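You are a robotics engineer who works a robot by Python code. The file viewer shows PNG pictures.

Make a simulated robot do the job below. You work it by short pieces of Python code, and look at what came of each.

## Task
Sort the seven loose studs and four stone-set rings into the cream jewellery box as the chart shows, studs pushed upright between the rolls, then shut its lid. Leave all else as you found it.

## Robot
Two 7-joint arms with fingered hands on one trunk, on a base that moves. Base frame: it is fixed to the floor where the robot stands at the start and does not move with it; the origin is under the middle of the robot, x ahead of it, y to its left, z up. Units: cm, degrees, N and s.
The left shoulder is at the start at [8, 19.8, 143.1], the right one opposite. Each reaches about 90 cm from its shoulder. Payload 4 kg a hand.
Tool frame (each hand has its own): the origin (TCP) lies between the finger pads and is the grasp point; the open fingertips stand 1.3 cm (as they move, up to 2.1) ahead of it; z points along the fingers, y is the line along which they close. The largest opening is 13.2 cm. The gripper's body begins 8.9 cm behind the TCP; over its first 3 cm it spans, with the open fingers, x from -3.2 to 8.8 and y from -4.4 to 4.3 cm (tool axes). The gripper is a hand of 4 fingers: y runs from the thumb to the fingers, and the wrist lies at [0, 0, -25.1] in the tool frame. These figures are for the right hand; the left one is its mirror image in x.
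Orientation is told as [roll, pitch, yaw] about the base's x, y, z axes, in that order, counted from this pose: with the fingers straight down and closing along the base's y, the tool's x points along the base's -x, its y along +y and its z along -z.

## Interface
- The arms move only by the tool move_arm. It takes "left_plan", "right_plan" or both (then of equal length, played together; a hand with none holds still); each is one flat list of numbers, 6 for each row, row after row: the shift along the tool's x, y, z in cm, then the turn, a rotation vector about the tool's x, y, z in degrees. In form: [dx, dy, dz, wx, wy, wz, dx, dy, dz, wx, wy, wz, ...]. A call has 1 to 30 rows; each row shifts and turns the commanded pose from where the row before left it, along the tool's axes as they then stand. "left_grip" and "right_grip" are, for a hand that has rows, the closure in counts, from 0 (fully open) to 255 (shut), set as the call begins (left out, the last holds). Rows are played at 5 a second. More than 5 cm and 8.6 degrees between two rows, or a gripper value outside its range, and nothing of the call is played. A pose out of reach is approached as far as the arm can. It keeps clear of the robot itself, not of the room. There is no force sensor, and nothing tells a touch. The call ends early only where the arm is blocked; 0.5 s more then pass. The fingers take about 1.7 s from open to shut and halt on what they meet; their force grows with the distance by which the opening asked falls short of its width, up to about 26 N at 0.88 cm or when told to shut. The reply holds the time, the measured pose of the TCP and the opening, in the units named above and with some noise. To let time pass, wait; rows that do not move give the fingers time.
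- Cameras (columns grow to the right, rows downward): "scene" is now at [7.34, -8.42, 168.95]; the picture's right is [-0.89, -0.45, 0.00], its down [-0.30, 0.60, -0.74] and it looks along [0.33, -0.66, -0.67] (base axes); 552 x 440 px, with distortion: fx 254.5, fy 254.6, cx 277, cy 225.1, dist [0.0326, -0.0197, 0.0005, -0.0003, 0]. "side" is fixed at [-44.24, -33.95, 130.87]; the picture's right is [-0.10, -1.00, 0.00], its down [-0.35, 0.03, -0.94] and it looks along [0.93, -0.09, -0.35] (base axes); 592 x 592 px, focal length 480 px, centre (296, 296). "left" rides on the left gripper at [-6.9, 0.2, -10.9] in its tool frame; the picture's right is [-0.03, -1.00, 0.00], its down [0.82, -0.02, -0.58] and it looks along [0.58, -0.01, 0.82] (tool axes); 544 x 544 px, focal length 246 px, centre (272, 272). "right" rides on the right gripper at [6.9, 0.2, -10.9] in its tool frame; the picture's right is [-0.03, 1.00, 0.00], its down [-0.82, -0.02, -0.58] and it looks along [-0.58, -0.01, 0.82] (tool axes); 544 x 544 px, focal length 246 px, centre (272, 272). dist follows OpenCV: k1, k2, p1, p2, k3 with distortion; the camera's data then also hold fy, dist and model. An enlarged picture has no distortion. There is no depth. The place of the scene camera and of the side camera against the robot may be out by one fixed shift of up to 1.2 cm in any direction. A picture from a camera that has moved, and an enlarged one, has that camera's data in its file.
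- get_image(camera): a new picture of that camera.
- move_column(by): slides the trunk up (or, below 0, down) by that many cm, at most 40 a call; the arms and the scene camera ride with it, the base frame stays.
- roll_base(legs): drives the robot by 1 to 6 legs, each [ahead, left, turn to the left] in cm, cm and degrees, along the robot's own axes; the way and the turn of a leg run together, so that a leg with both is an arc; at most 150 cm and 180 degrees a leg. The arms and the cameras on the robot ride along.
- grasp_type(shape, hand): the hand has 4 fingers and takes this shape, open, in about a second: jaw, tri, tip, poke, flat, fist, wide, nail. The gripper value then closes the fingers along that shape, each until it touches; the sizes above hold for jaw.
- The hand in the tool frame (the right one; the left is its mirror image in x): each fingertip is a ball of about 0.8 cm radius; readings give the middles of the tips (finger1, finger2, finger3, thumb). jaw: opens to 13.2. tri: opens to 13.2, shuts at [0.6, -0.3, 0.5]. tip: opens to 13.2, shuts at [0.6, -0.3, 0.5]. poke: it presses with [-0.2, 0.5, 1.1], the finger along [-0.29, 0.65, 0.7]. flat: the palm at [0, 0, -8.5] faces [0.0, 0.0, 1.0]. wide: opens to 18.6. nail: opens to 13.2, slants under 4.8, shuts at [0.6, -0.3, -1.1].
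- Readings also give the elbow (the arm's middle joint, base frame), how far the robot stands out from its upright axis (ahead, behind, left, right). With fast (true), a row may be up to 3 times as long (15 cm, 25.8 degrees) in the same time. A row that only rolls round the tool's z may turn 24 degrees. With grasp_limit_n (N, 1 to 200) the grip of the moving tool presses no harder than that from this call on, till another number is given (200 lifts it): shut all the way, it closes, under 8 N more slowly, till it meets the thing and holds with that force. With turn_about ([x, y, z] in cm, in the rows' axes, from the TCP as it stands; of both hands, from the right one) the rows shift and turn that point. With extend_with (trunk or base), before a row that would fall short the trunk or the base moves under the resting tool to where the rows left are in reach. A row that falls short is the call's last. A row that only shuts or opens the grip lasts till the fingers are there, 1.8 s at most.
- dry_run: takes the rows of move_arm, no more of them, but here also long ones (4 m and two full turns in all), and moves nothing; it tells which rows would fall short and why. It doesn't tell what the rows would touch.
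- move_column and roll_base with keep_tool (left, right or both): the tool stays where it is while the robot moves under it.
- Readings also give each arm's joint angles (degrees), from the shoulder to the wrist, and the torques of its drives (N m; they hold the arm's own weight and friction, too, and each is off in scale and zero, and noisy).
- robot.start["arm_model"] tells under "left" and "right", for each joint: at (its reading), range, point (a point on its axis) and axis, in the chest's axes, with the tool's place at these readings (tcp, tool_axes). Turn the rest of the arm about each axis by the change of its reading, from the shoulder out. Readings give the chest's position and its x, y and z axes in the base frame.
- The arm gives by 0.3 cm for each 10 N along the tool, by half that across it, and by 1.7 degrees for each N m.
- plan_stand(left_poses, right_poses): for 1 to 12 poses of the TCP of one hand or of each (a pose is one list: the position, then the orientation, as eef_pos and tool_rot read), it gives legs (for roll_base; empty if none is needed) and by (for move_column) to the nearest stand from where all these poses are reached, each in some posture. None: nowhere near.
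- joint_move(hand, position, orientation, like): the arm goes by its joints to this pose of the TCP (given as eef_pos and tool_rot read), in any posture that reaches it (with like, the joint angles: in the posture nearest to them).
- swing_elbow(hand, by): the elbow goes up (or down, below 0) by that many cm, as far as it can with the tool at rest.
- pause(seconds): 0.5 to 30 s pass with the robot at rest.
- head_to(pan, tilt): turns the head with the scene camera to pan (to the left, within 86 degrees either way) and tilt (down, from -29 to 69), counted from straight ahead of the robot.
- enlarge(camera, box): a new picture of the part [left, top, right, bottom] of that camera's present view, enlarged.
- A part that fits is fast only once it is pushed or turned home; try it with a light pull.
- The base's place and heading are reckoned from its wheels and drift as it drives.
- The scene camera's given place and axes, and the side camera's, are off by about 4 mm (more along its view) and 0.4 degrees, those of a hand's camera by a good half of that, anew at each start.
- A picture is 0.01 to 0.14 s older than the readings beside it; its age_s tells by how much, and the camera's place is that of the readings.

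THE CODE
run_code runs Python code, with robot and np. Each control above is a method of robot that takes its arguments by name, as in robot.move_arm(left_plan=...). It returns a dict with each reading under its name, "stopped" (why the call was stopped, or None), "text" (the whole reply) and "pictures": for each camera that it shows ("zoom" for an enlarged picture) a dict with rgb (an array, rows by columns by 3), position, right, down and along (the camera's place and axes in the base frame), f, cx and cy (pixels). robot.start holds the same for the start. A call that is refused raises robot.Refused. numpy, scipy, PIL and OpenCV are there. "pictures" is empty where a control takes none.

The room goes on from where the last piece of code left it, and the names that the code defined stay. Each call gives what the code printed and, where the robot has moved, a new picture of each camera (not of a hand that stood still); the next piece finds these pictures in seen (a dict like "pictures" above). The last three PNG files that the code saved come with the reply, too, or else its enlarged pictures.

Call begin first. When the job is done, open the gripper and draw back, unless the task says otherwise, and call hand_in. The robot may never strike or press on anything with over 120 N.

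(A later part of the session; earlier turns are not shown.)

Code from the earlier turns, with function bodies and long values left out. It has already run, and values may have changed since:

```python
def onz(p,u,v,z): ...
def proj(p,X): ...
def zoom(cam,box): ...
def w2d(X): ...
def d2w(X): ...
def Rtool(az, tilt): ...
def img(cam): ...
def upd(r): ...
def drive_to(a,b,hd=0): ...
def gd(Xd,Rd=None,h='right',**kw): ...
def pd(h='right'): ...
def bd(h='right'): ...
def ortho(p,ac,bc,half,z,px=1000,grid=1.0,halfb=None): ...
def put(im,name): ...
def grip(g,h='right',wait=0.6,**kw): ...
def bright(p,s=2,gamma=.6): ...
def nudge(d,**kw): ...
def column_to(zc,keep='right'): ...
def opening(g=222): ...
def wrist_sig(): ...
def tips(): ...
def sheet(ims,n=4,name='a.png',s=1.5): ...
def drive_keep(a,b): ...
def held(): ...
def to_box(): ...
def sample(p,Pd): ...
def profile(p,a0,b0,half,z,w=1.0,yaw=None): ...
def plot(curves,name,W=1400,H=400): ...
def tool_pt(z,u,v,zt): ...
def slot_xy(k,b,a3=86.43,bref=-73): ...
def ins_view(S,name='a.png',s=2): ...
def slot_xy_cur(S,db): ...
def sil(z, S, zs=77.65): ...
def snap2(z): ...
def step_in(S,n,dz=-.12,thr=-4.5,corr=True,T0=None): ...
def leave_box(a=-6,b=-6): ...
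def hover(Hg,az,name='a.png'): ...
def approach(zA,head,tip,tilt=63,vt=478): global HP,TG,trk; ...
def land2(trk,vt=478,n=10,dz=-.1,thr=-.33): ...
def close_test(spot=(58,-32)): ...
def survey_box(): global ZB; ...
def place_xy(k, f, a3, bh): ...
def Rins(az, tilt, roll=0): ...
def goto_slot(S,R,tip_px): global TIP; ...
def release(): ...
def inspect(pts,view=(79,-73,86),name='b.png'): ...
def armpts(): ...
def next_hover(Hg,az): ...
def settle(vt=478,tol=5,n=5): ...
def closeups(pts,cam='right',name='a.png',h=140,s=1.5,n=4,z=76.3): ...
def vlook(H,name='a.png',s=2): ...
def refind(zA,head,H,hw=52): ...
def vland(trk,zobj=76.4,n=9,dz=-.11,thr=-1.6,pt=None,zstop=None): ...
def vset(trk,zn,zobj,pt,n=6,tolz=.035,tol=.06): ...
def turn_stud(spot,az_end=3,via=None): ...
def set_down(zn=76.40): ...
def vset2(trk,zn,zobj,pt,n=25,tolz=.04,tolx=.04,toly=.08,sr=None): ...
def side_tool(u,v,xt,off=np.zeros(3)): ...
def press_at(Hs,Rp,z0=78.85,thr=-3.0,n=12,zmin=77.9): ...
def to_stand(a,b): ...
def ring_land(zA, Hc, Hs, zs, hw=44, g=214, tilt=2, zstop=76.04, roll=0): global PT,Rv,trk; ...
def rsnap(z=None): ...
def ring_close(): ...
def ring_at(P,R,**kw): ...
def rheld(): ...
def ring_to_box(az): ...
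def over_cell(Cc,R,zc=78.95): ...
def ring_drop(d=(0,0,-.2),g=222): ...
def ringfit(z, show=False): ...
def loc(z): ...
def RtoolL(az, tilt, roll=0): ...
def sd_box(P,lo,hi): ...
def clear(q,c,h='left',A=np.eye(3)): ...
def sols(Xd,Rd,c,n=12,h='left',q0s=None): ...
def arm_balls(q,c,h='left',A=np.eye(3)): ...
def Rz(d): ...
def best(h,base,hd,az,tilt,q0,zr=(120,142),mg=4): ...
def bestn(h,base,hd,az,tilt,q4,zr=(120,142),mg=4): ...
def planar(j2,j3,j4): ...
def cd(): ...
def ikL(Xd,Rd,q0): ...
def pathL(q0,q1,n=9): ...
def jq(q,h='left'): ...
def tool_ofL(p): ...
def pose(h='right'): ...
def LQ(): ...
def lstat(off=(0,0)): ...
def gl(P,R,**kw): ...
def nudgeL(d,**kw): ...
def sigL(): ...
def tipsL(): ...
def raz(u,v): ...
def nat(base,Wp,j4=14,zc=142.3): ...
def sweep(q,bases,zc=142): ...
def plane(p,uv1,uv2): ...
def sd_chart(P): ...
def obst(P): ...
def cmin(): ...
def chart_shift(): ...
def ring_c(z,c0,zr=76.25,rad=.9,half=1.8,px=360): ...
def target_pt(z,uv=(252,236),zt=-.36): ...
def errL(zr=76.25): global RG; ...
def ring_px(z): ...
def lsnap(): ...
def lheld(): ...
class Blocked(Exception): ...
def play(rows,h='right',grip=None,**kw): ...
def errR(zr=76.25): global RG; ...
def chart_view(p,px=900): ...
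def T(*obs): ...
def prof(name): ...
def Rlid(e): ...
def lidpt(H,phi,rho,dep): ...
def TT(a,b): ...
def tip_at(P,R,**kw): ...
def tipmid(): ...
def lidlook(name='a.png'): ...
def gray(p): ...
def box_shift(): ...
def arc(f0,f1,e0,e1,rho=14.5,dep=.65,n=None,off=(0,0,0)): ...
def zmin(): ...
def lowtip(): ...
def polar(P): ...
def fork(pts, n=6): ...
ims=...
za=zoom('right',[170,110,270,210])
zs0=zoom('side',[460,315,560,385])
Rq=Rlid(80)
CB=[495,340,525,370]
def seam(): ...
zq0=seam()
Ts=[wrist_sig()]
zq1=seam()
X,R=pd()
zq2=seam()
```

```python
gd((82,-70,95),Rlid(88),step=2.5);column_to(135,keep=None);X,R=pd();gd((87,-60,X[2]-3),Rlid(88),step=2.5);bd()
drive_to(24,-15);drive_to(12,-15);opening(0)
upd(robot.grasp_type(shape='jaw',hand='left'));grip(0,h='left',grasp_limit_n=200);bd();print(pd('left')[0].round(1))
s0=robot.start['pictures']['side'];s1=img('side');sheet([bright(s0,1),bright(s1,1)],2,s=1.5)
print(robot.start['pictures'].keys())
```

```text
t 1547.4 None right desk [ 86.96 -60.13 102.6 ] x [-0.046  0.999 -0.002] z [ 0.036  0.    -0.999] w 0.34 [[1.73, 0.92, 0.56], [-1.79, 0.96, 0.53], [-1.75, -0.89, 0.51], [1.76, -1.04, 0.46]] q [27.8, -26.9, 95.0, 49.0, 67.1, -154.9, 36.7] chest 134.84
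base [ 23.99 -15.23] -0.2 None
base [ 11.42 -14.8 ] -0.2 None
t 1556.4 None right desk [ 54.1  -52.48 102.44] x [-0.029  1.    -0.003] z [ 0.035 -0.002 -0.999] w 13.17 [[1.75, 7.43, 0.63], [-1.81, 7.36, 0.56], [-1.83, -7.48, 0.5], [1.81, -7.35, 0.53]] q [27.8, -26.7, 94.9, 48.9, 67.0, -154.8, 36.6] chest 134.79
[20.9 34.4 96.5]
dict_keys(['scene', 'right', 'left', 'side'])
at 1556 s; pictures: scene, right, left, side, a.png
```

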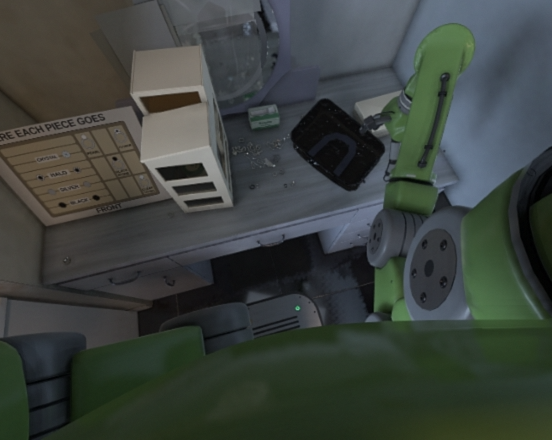

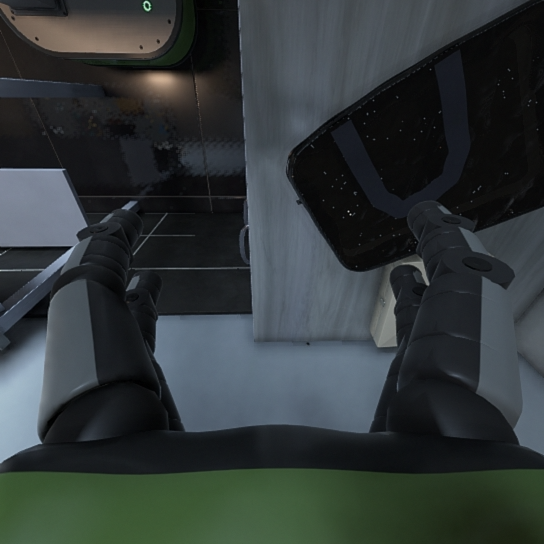

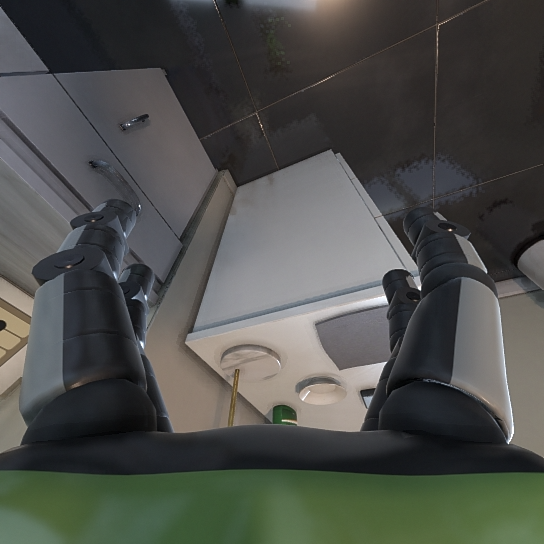

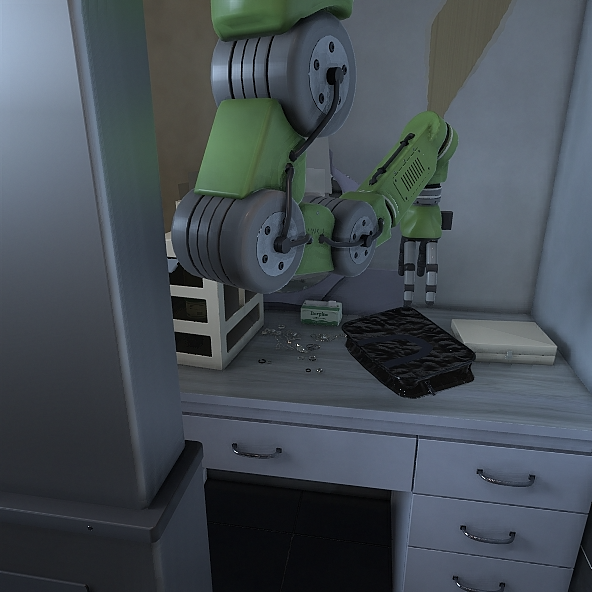

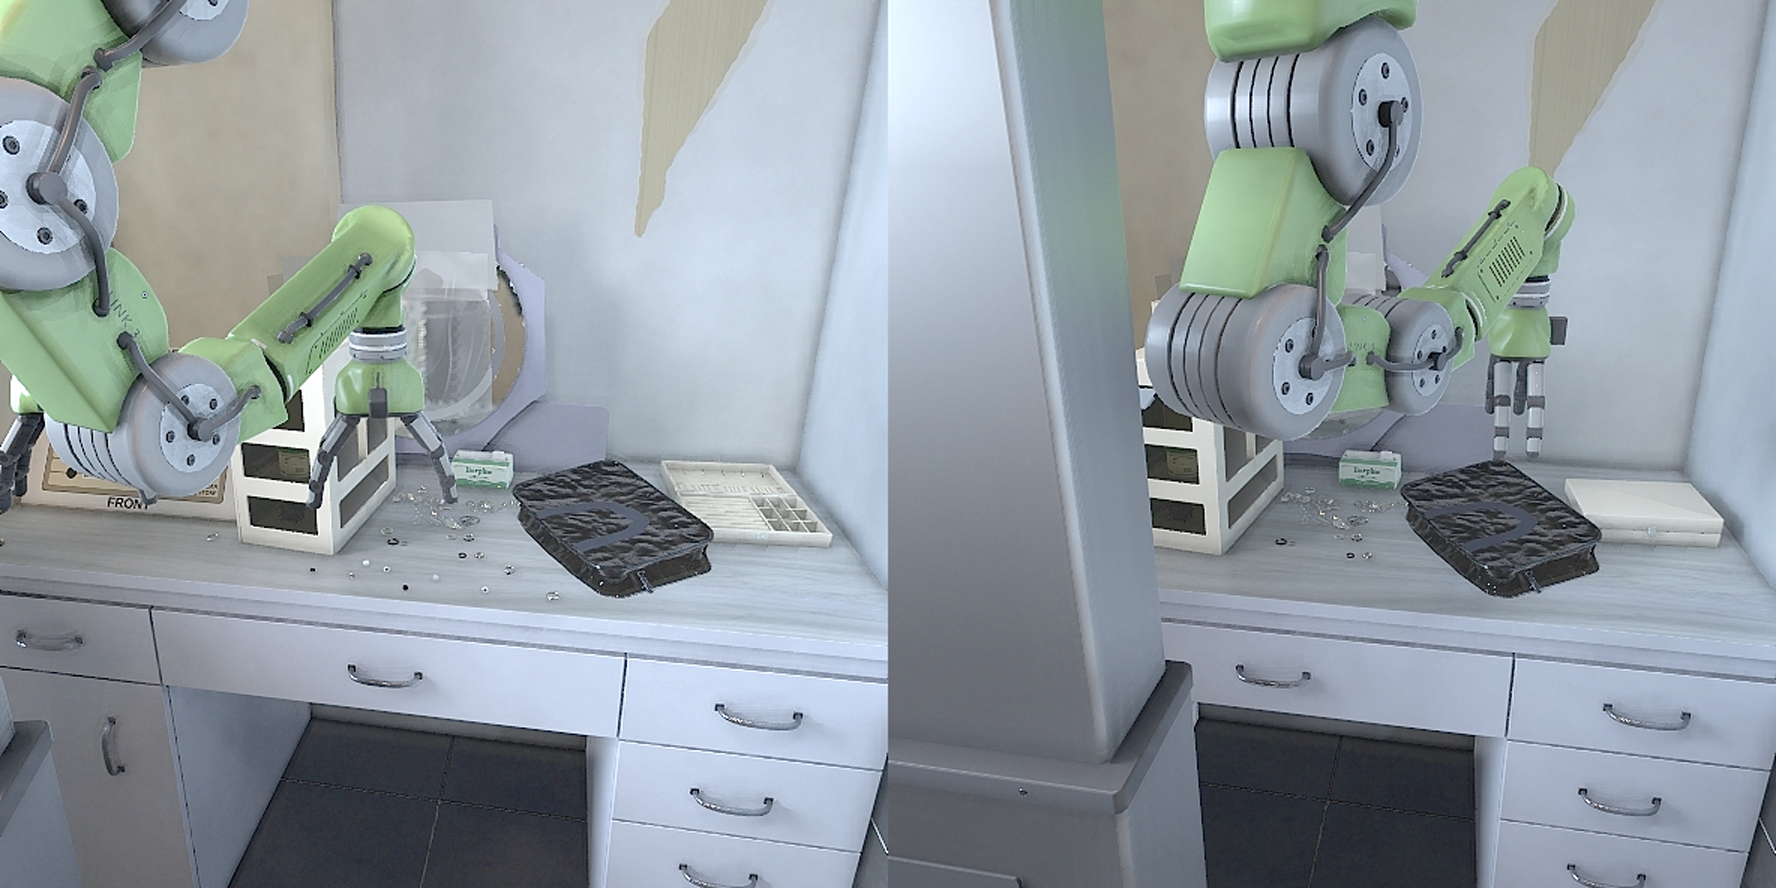

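```python
gd((72,-42,98),Rtool(110,-8),step=3);drive_to(24,-15);bd()
gd((88,-44,93),Rtool(150,12),step=2.5);bd()
p=img('right');ims=[]
P=w2d(onz(p,272,200,76));put(ortho(p,86,-36,17,76.2,1100,2,20),'a.png')
```

```text
base [ 24.41 -15.23] -0.3 None
t 1560.5 None right desk [ 85.   -42.1   97.67] x [-0.341  0.93  -0.136] z [ 0.041 -0.13  -0.991] w 13.17 [[1.75, 7.43, 0.63], [-1.81, 7.36, 0.56], [-1.83, -7.48, 0.5], [1.81, -7.35, 0.53]] q [4.4, 15.0, 56.1, 38.3, 42.7, -134.6, 23.0] chest 134.37
t 1562.2 None right desk [ 87.7  -44.02  93.26] x [-0.85   0.484  0.207] z [-0.178  0.105 -0.978] w 13.17 [[1.75, 7.43, 0.63], [-1.81, 7.36, 0.56], [-1.83, -7.48, 0.5], [1.81, -7.35, 0.53]] q [11.1, 53.1, 18.1, 17.7, 47.6, -124.7, -27.7] chest 134.34
at 1562 s; pictures: scene, right, left, side, a.png
```

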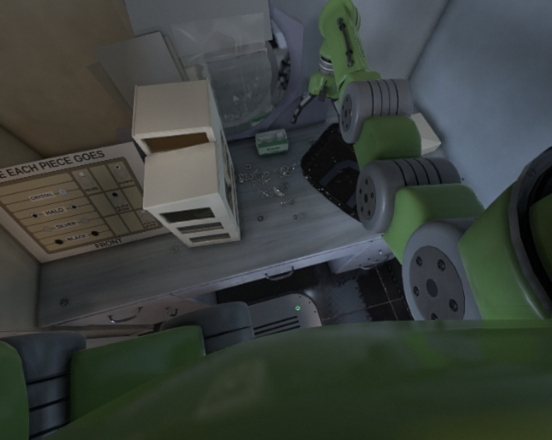

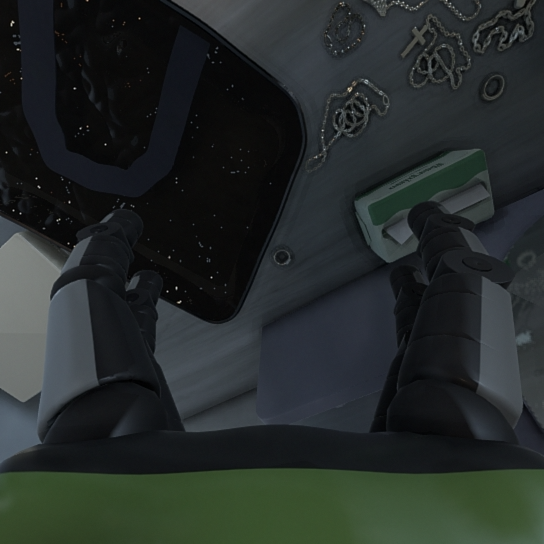

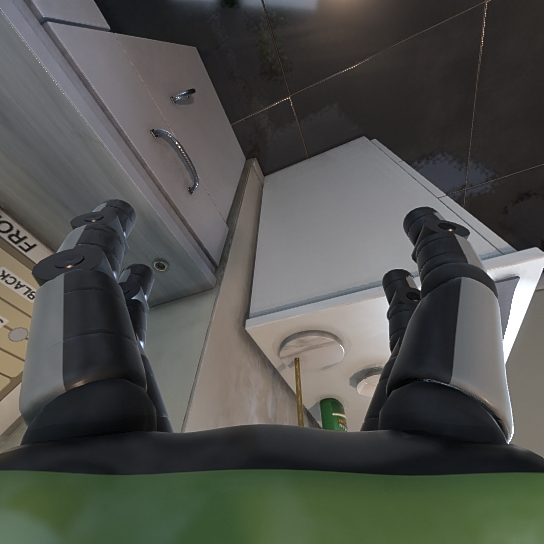

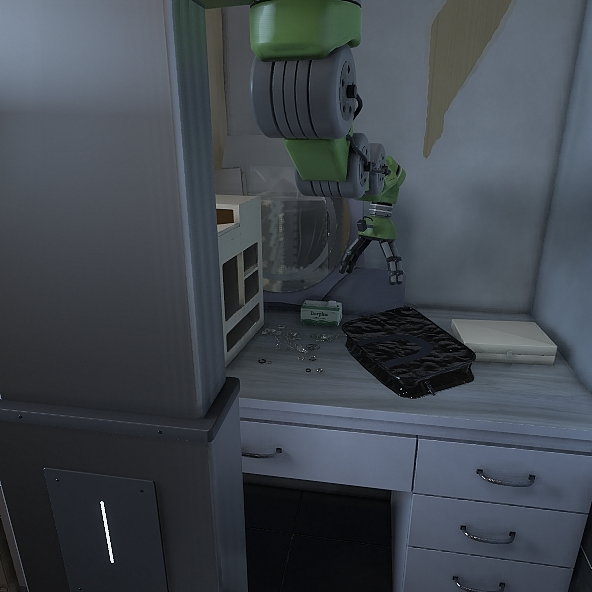

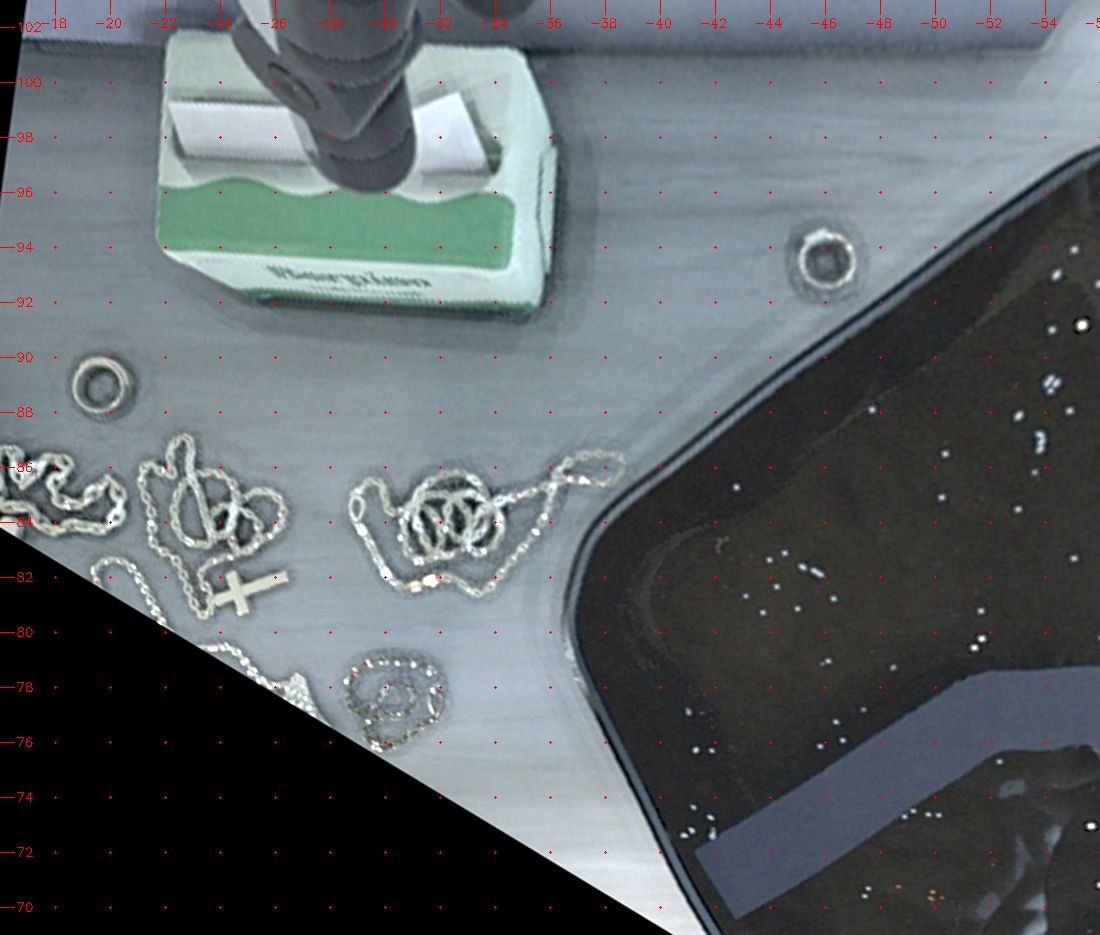

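```python
def zr(P,h=16):
    p=img('right');u,v=proj(p,d2w(P));return bright(zoom('right',[u-h,v-h,u+h,v+h]),1)
ims=[zr((93.6,-46.1,76.3),20),zr((89,-19.7,76.3),22)]
gd((76,-30,92),Rtool(150,8),step=2.5);p=img('right');bd()
z=zoom('right',[112,20,432,340]);put(bright(z,1.9),'b.png');sheet(ims,2,s=1.1)
```

```text
t 1564.4 None right desk [ 76.24 -29.86  91.87] x [-0.855  0.5    0.138] z [-0.121  0.067 -0.99 ] w 13.17 [[1.75, 7.43, 0.63], [-1.81, 7.36, 0.56], [-1.83, -7.48, 0.5], [1.81, -7.35, 0.53]] q [-4.1, -1.7, 68.2, 34.2, 56.3, -137.0, -3.0] chest 135.02
at 1564 s; pictures: scene, right, side, b.png, a.png
```

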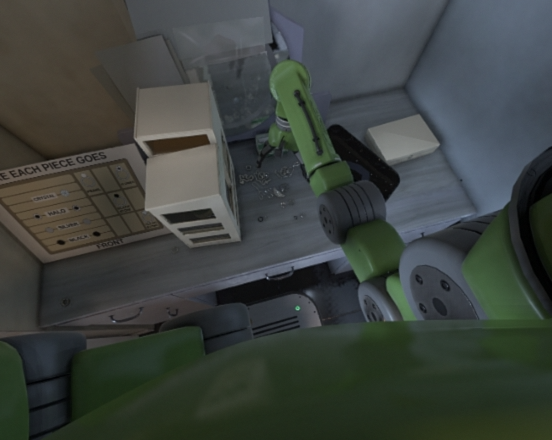

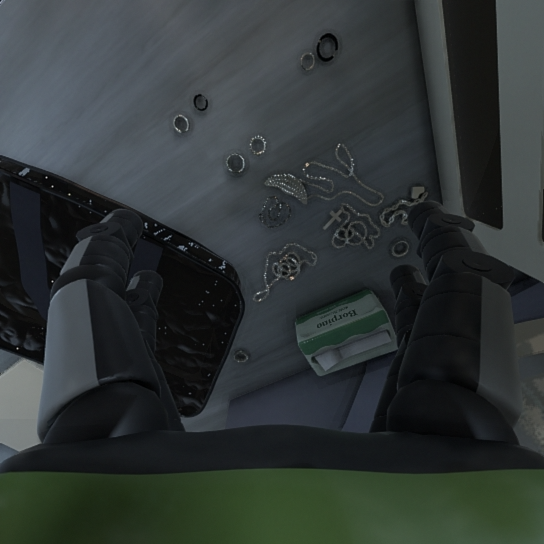

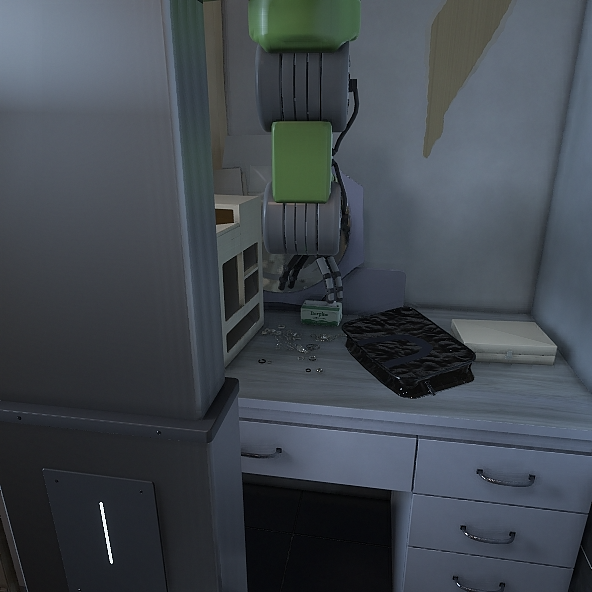

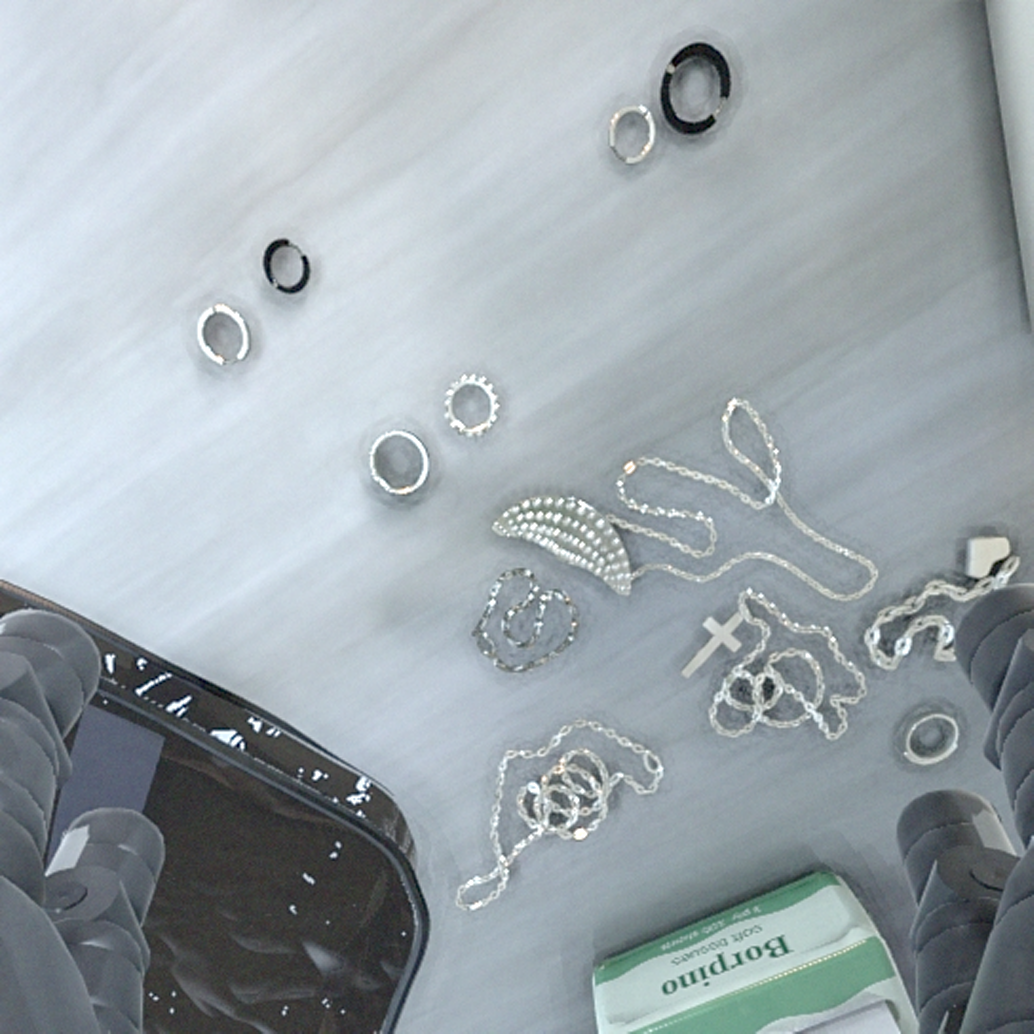

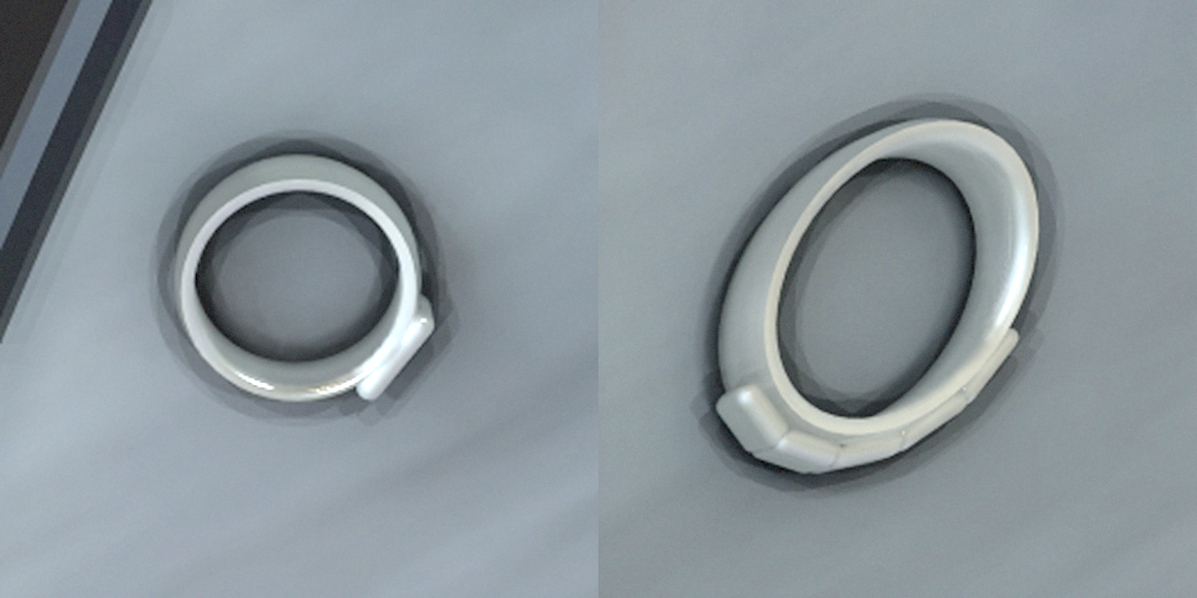

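```python
gd((72,-45,99),Rtool(110,0),step=3);drive_to(10,-15);bd();upd(robot.pause(seconds=2));put(bright(zoom('side',[440,300,570,380]),1.3),'a.png')
```

```text
base [ 10.05 -14.8 ] -0.4 None
t 1567.6 None right desk [ 58.31 -45.46  98.76] x [-0.343  0.939  0.003] z [-0.004  0.002 -1.   ] w 13.17 [[1.75, 7.43, 0.63], [-1.81, 7.36, 0.56], [-1.83, -7.48, 0.5], [1.81, -7.35, 0.53]] q [15.1, -19.5, 89.9, 40.8, 57.7, -144.6, 21.9] chest 134.59
at 1570 s; pictures: scene, right, left, side, a.png
```

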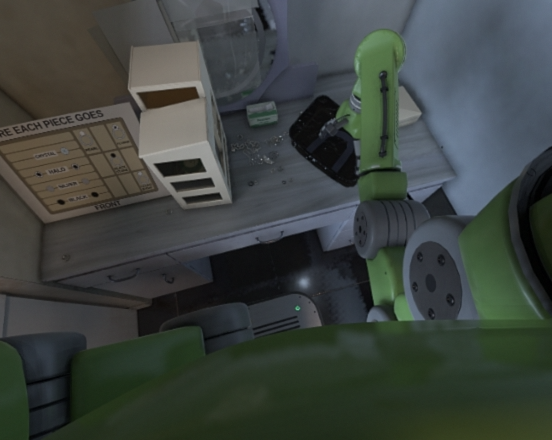

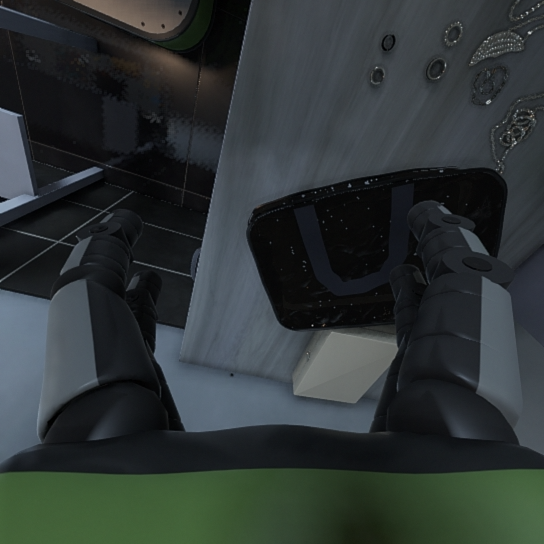

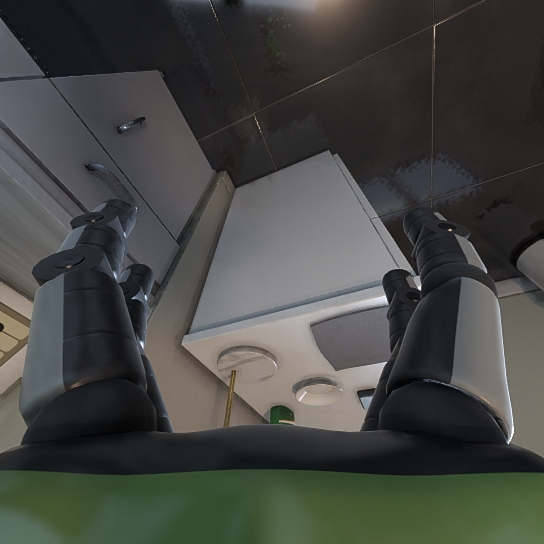

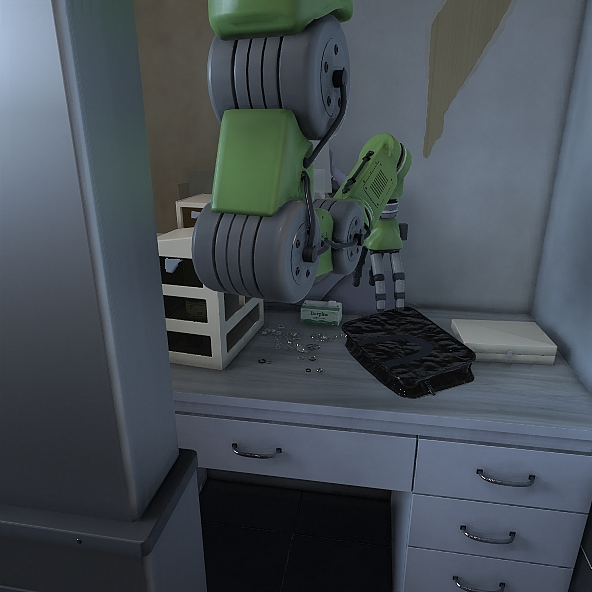

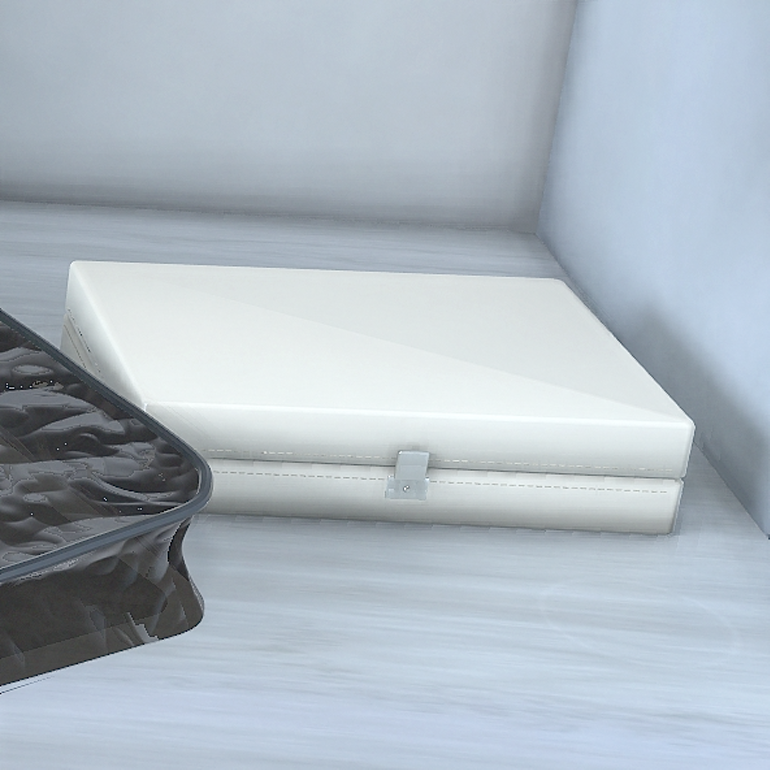

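Request:
hand_in()

```text
Handed in.
```

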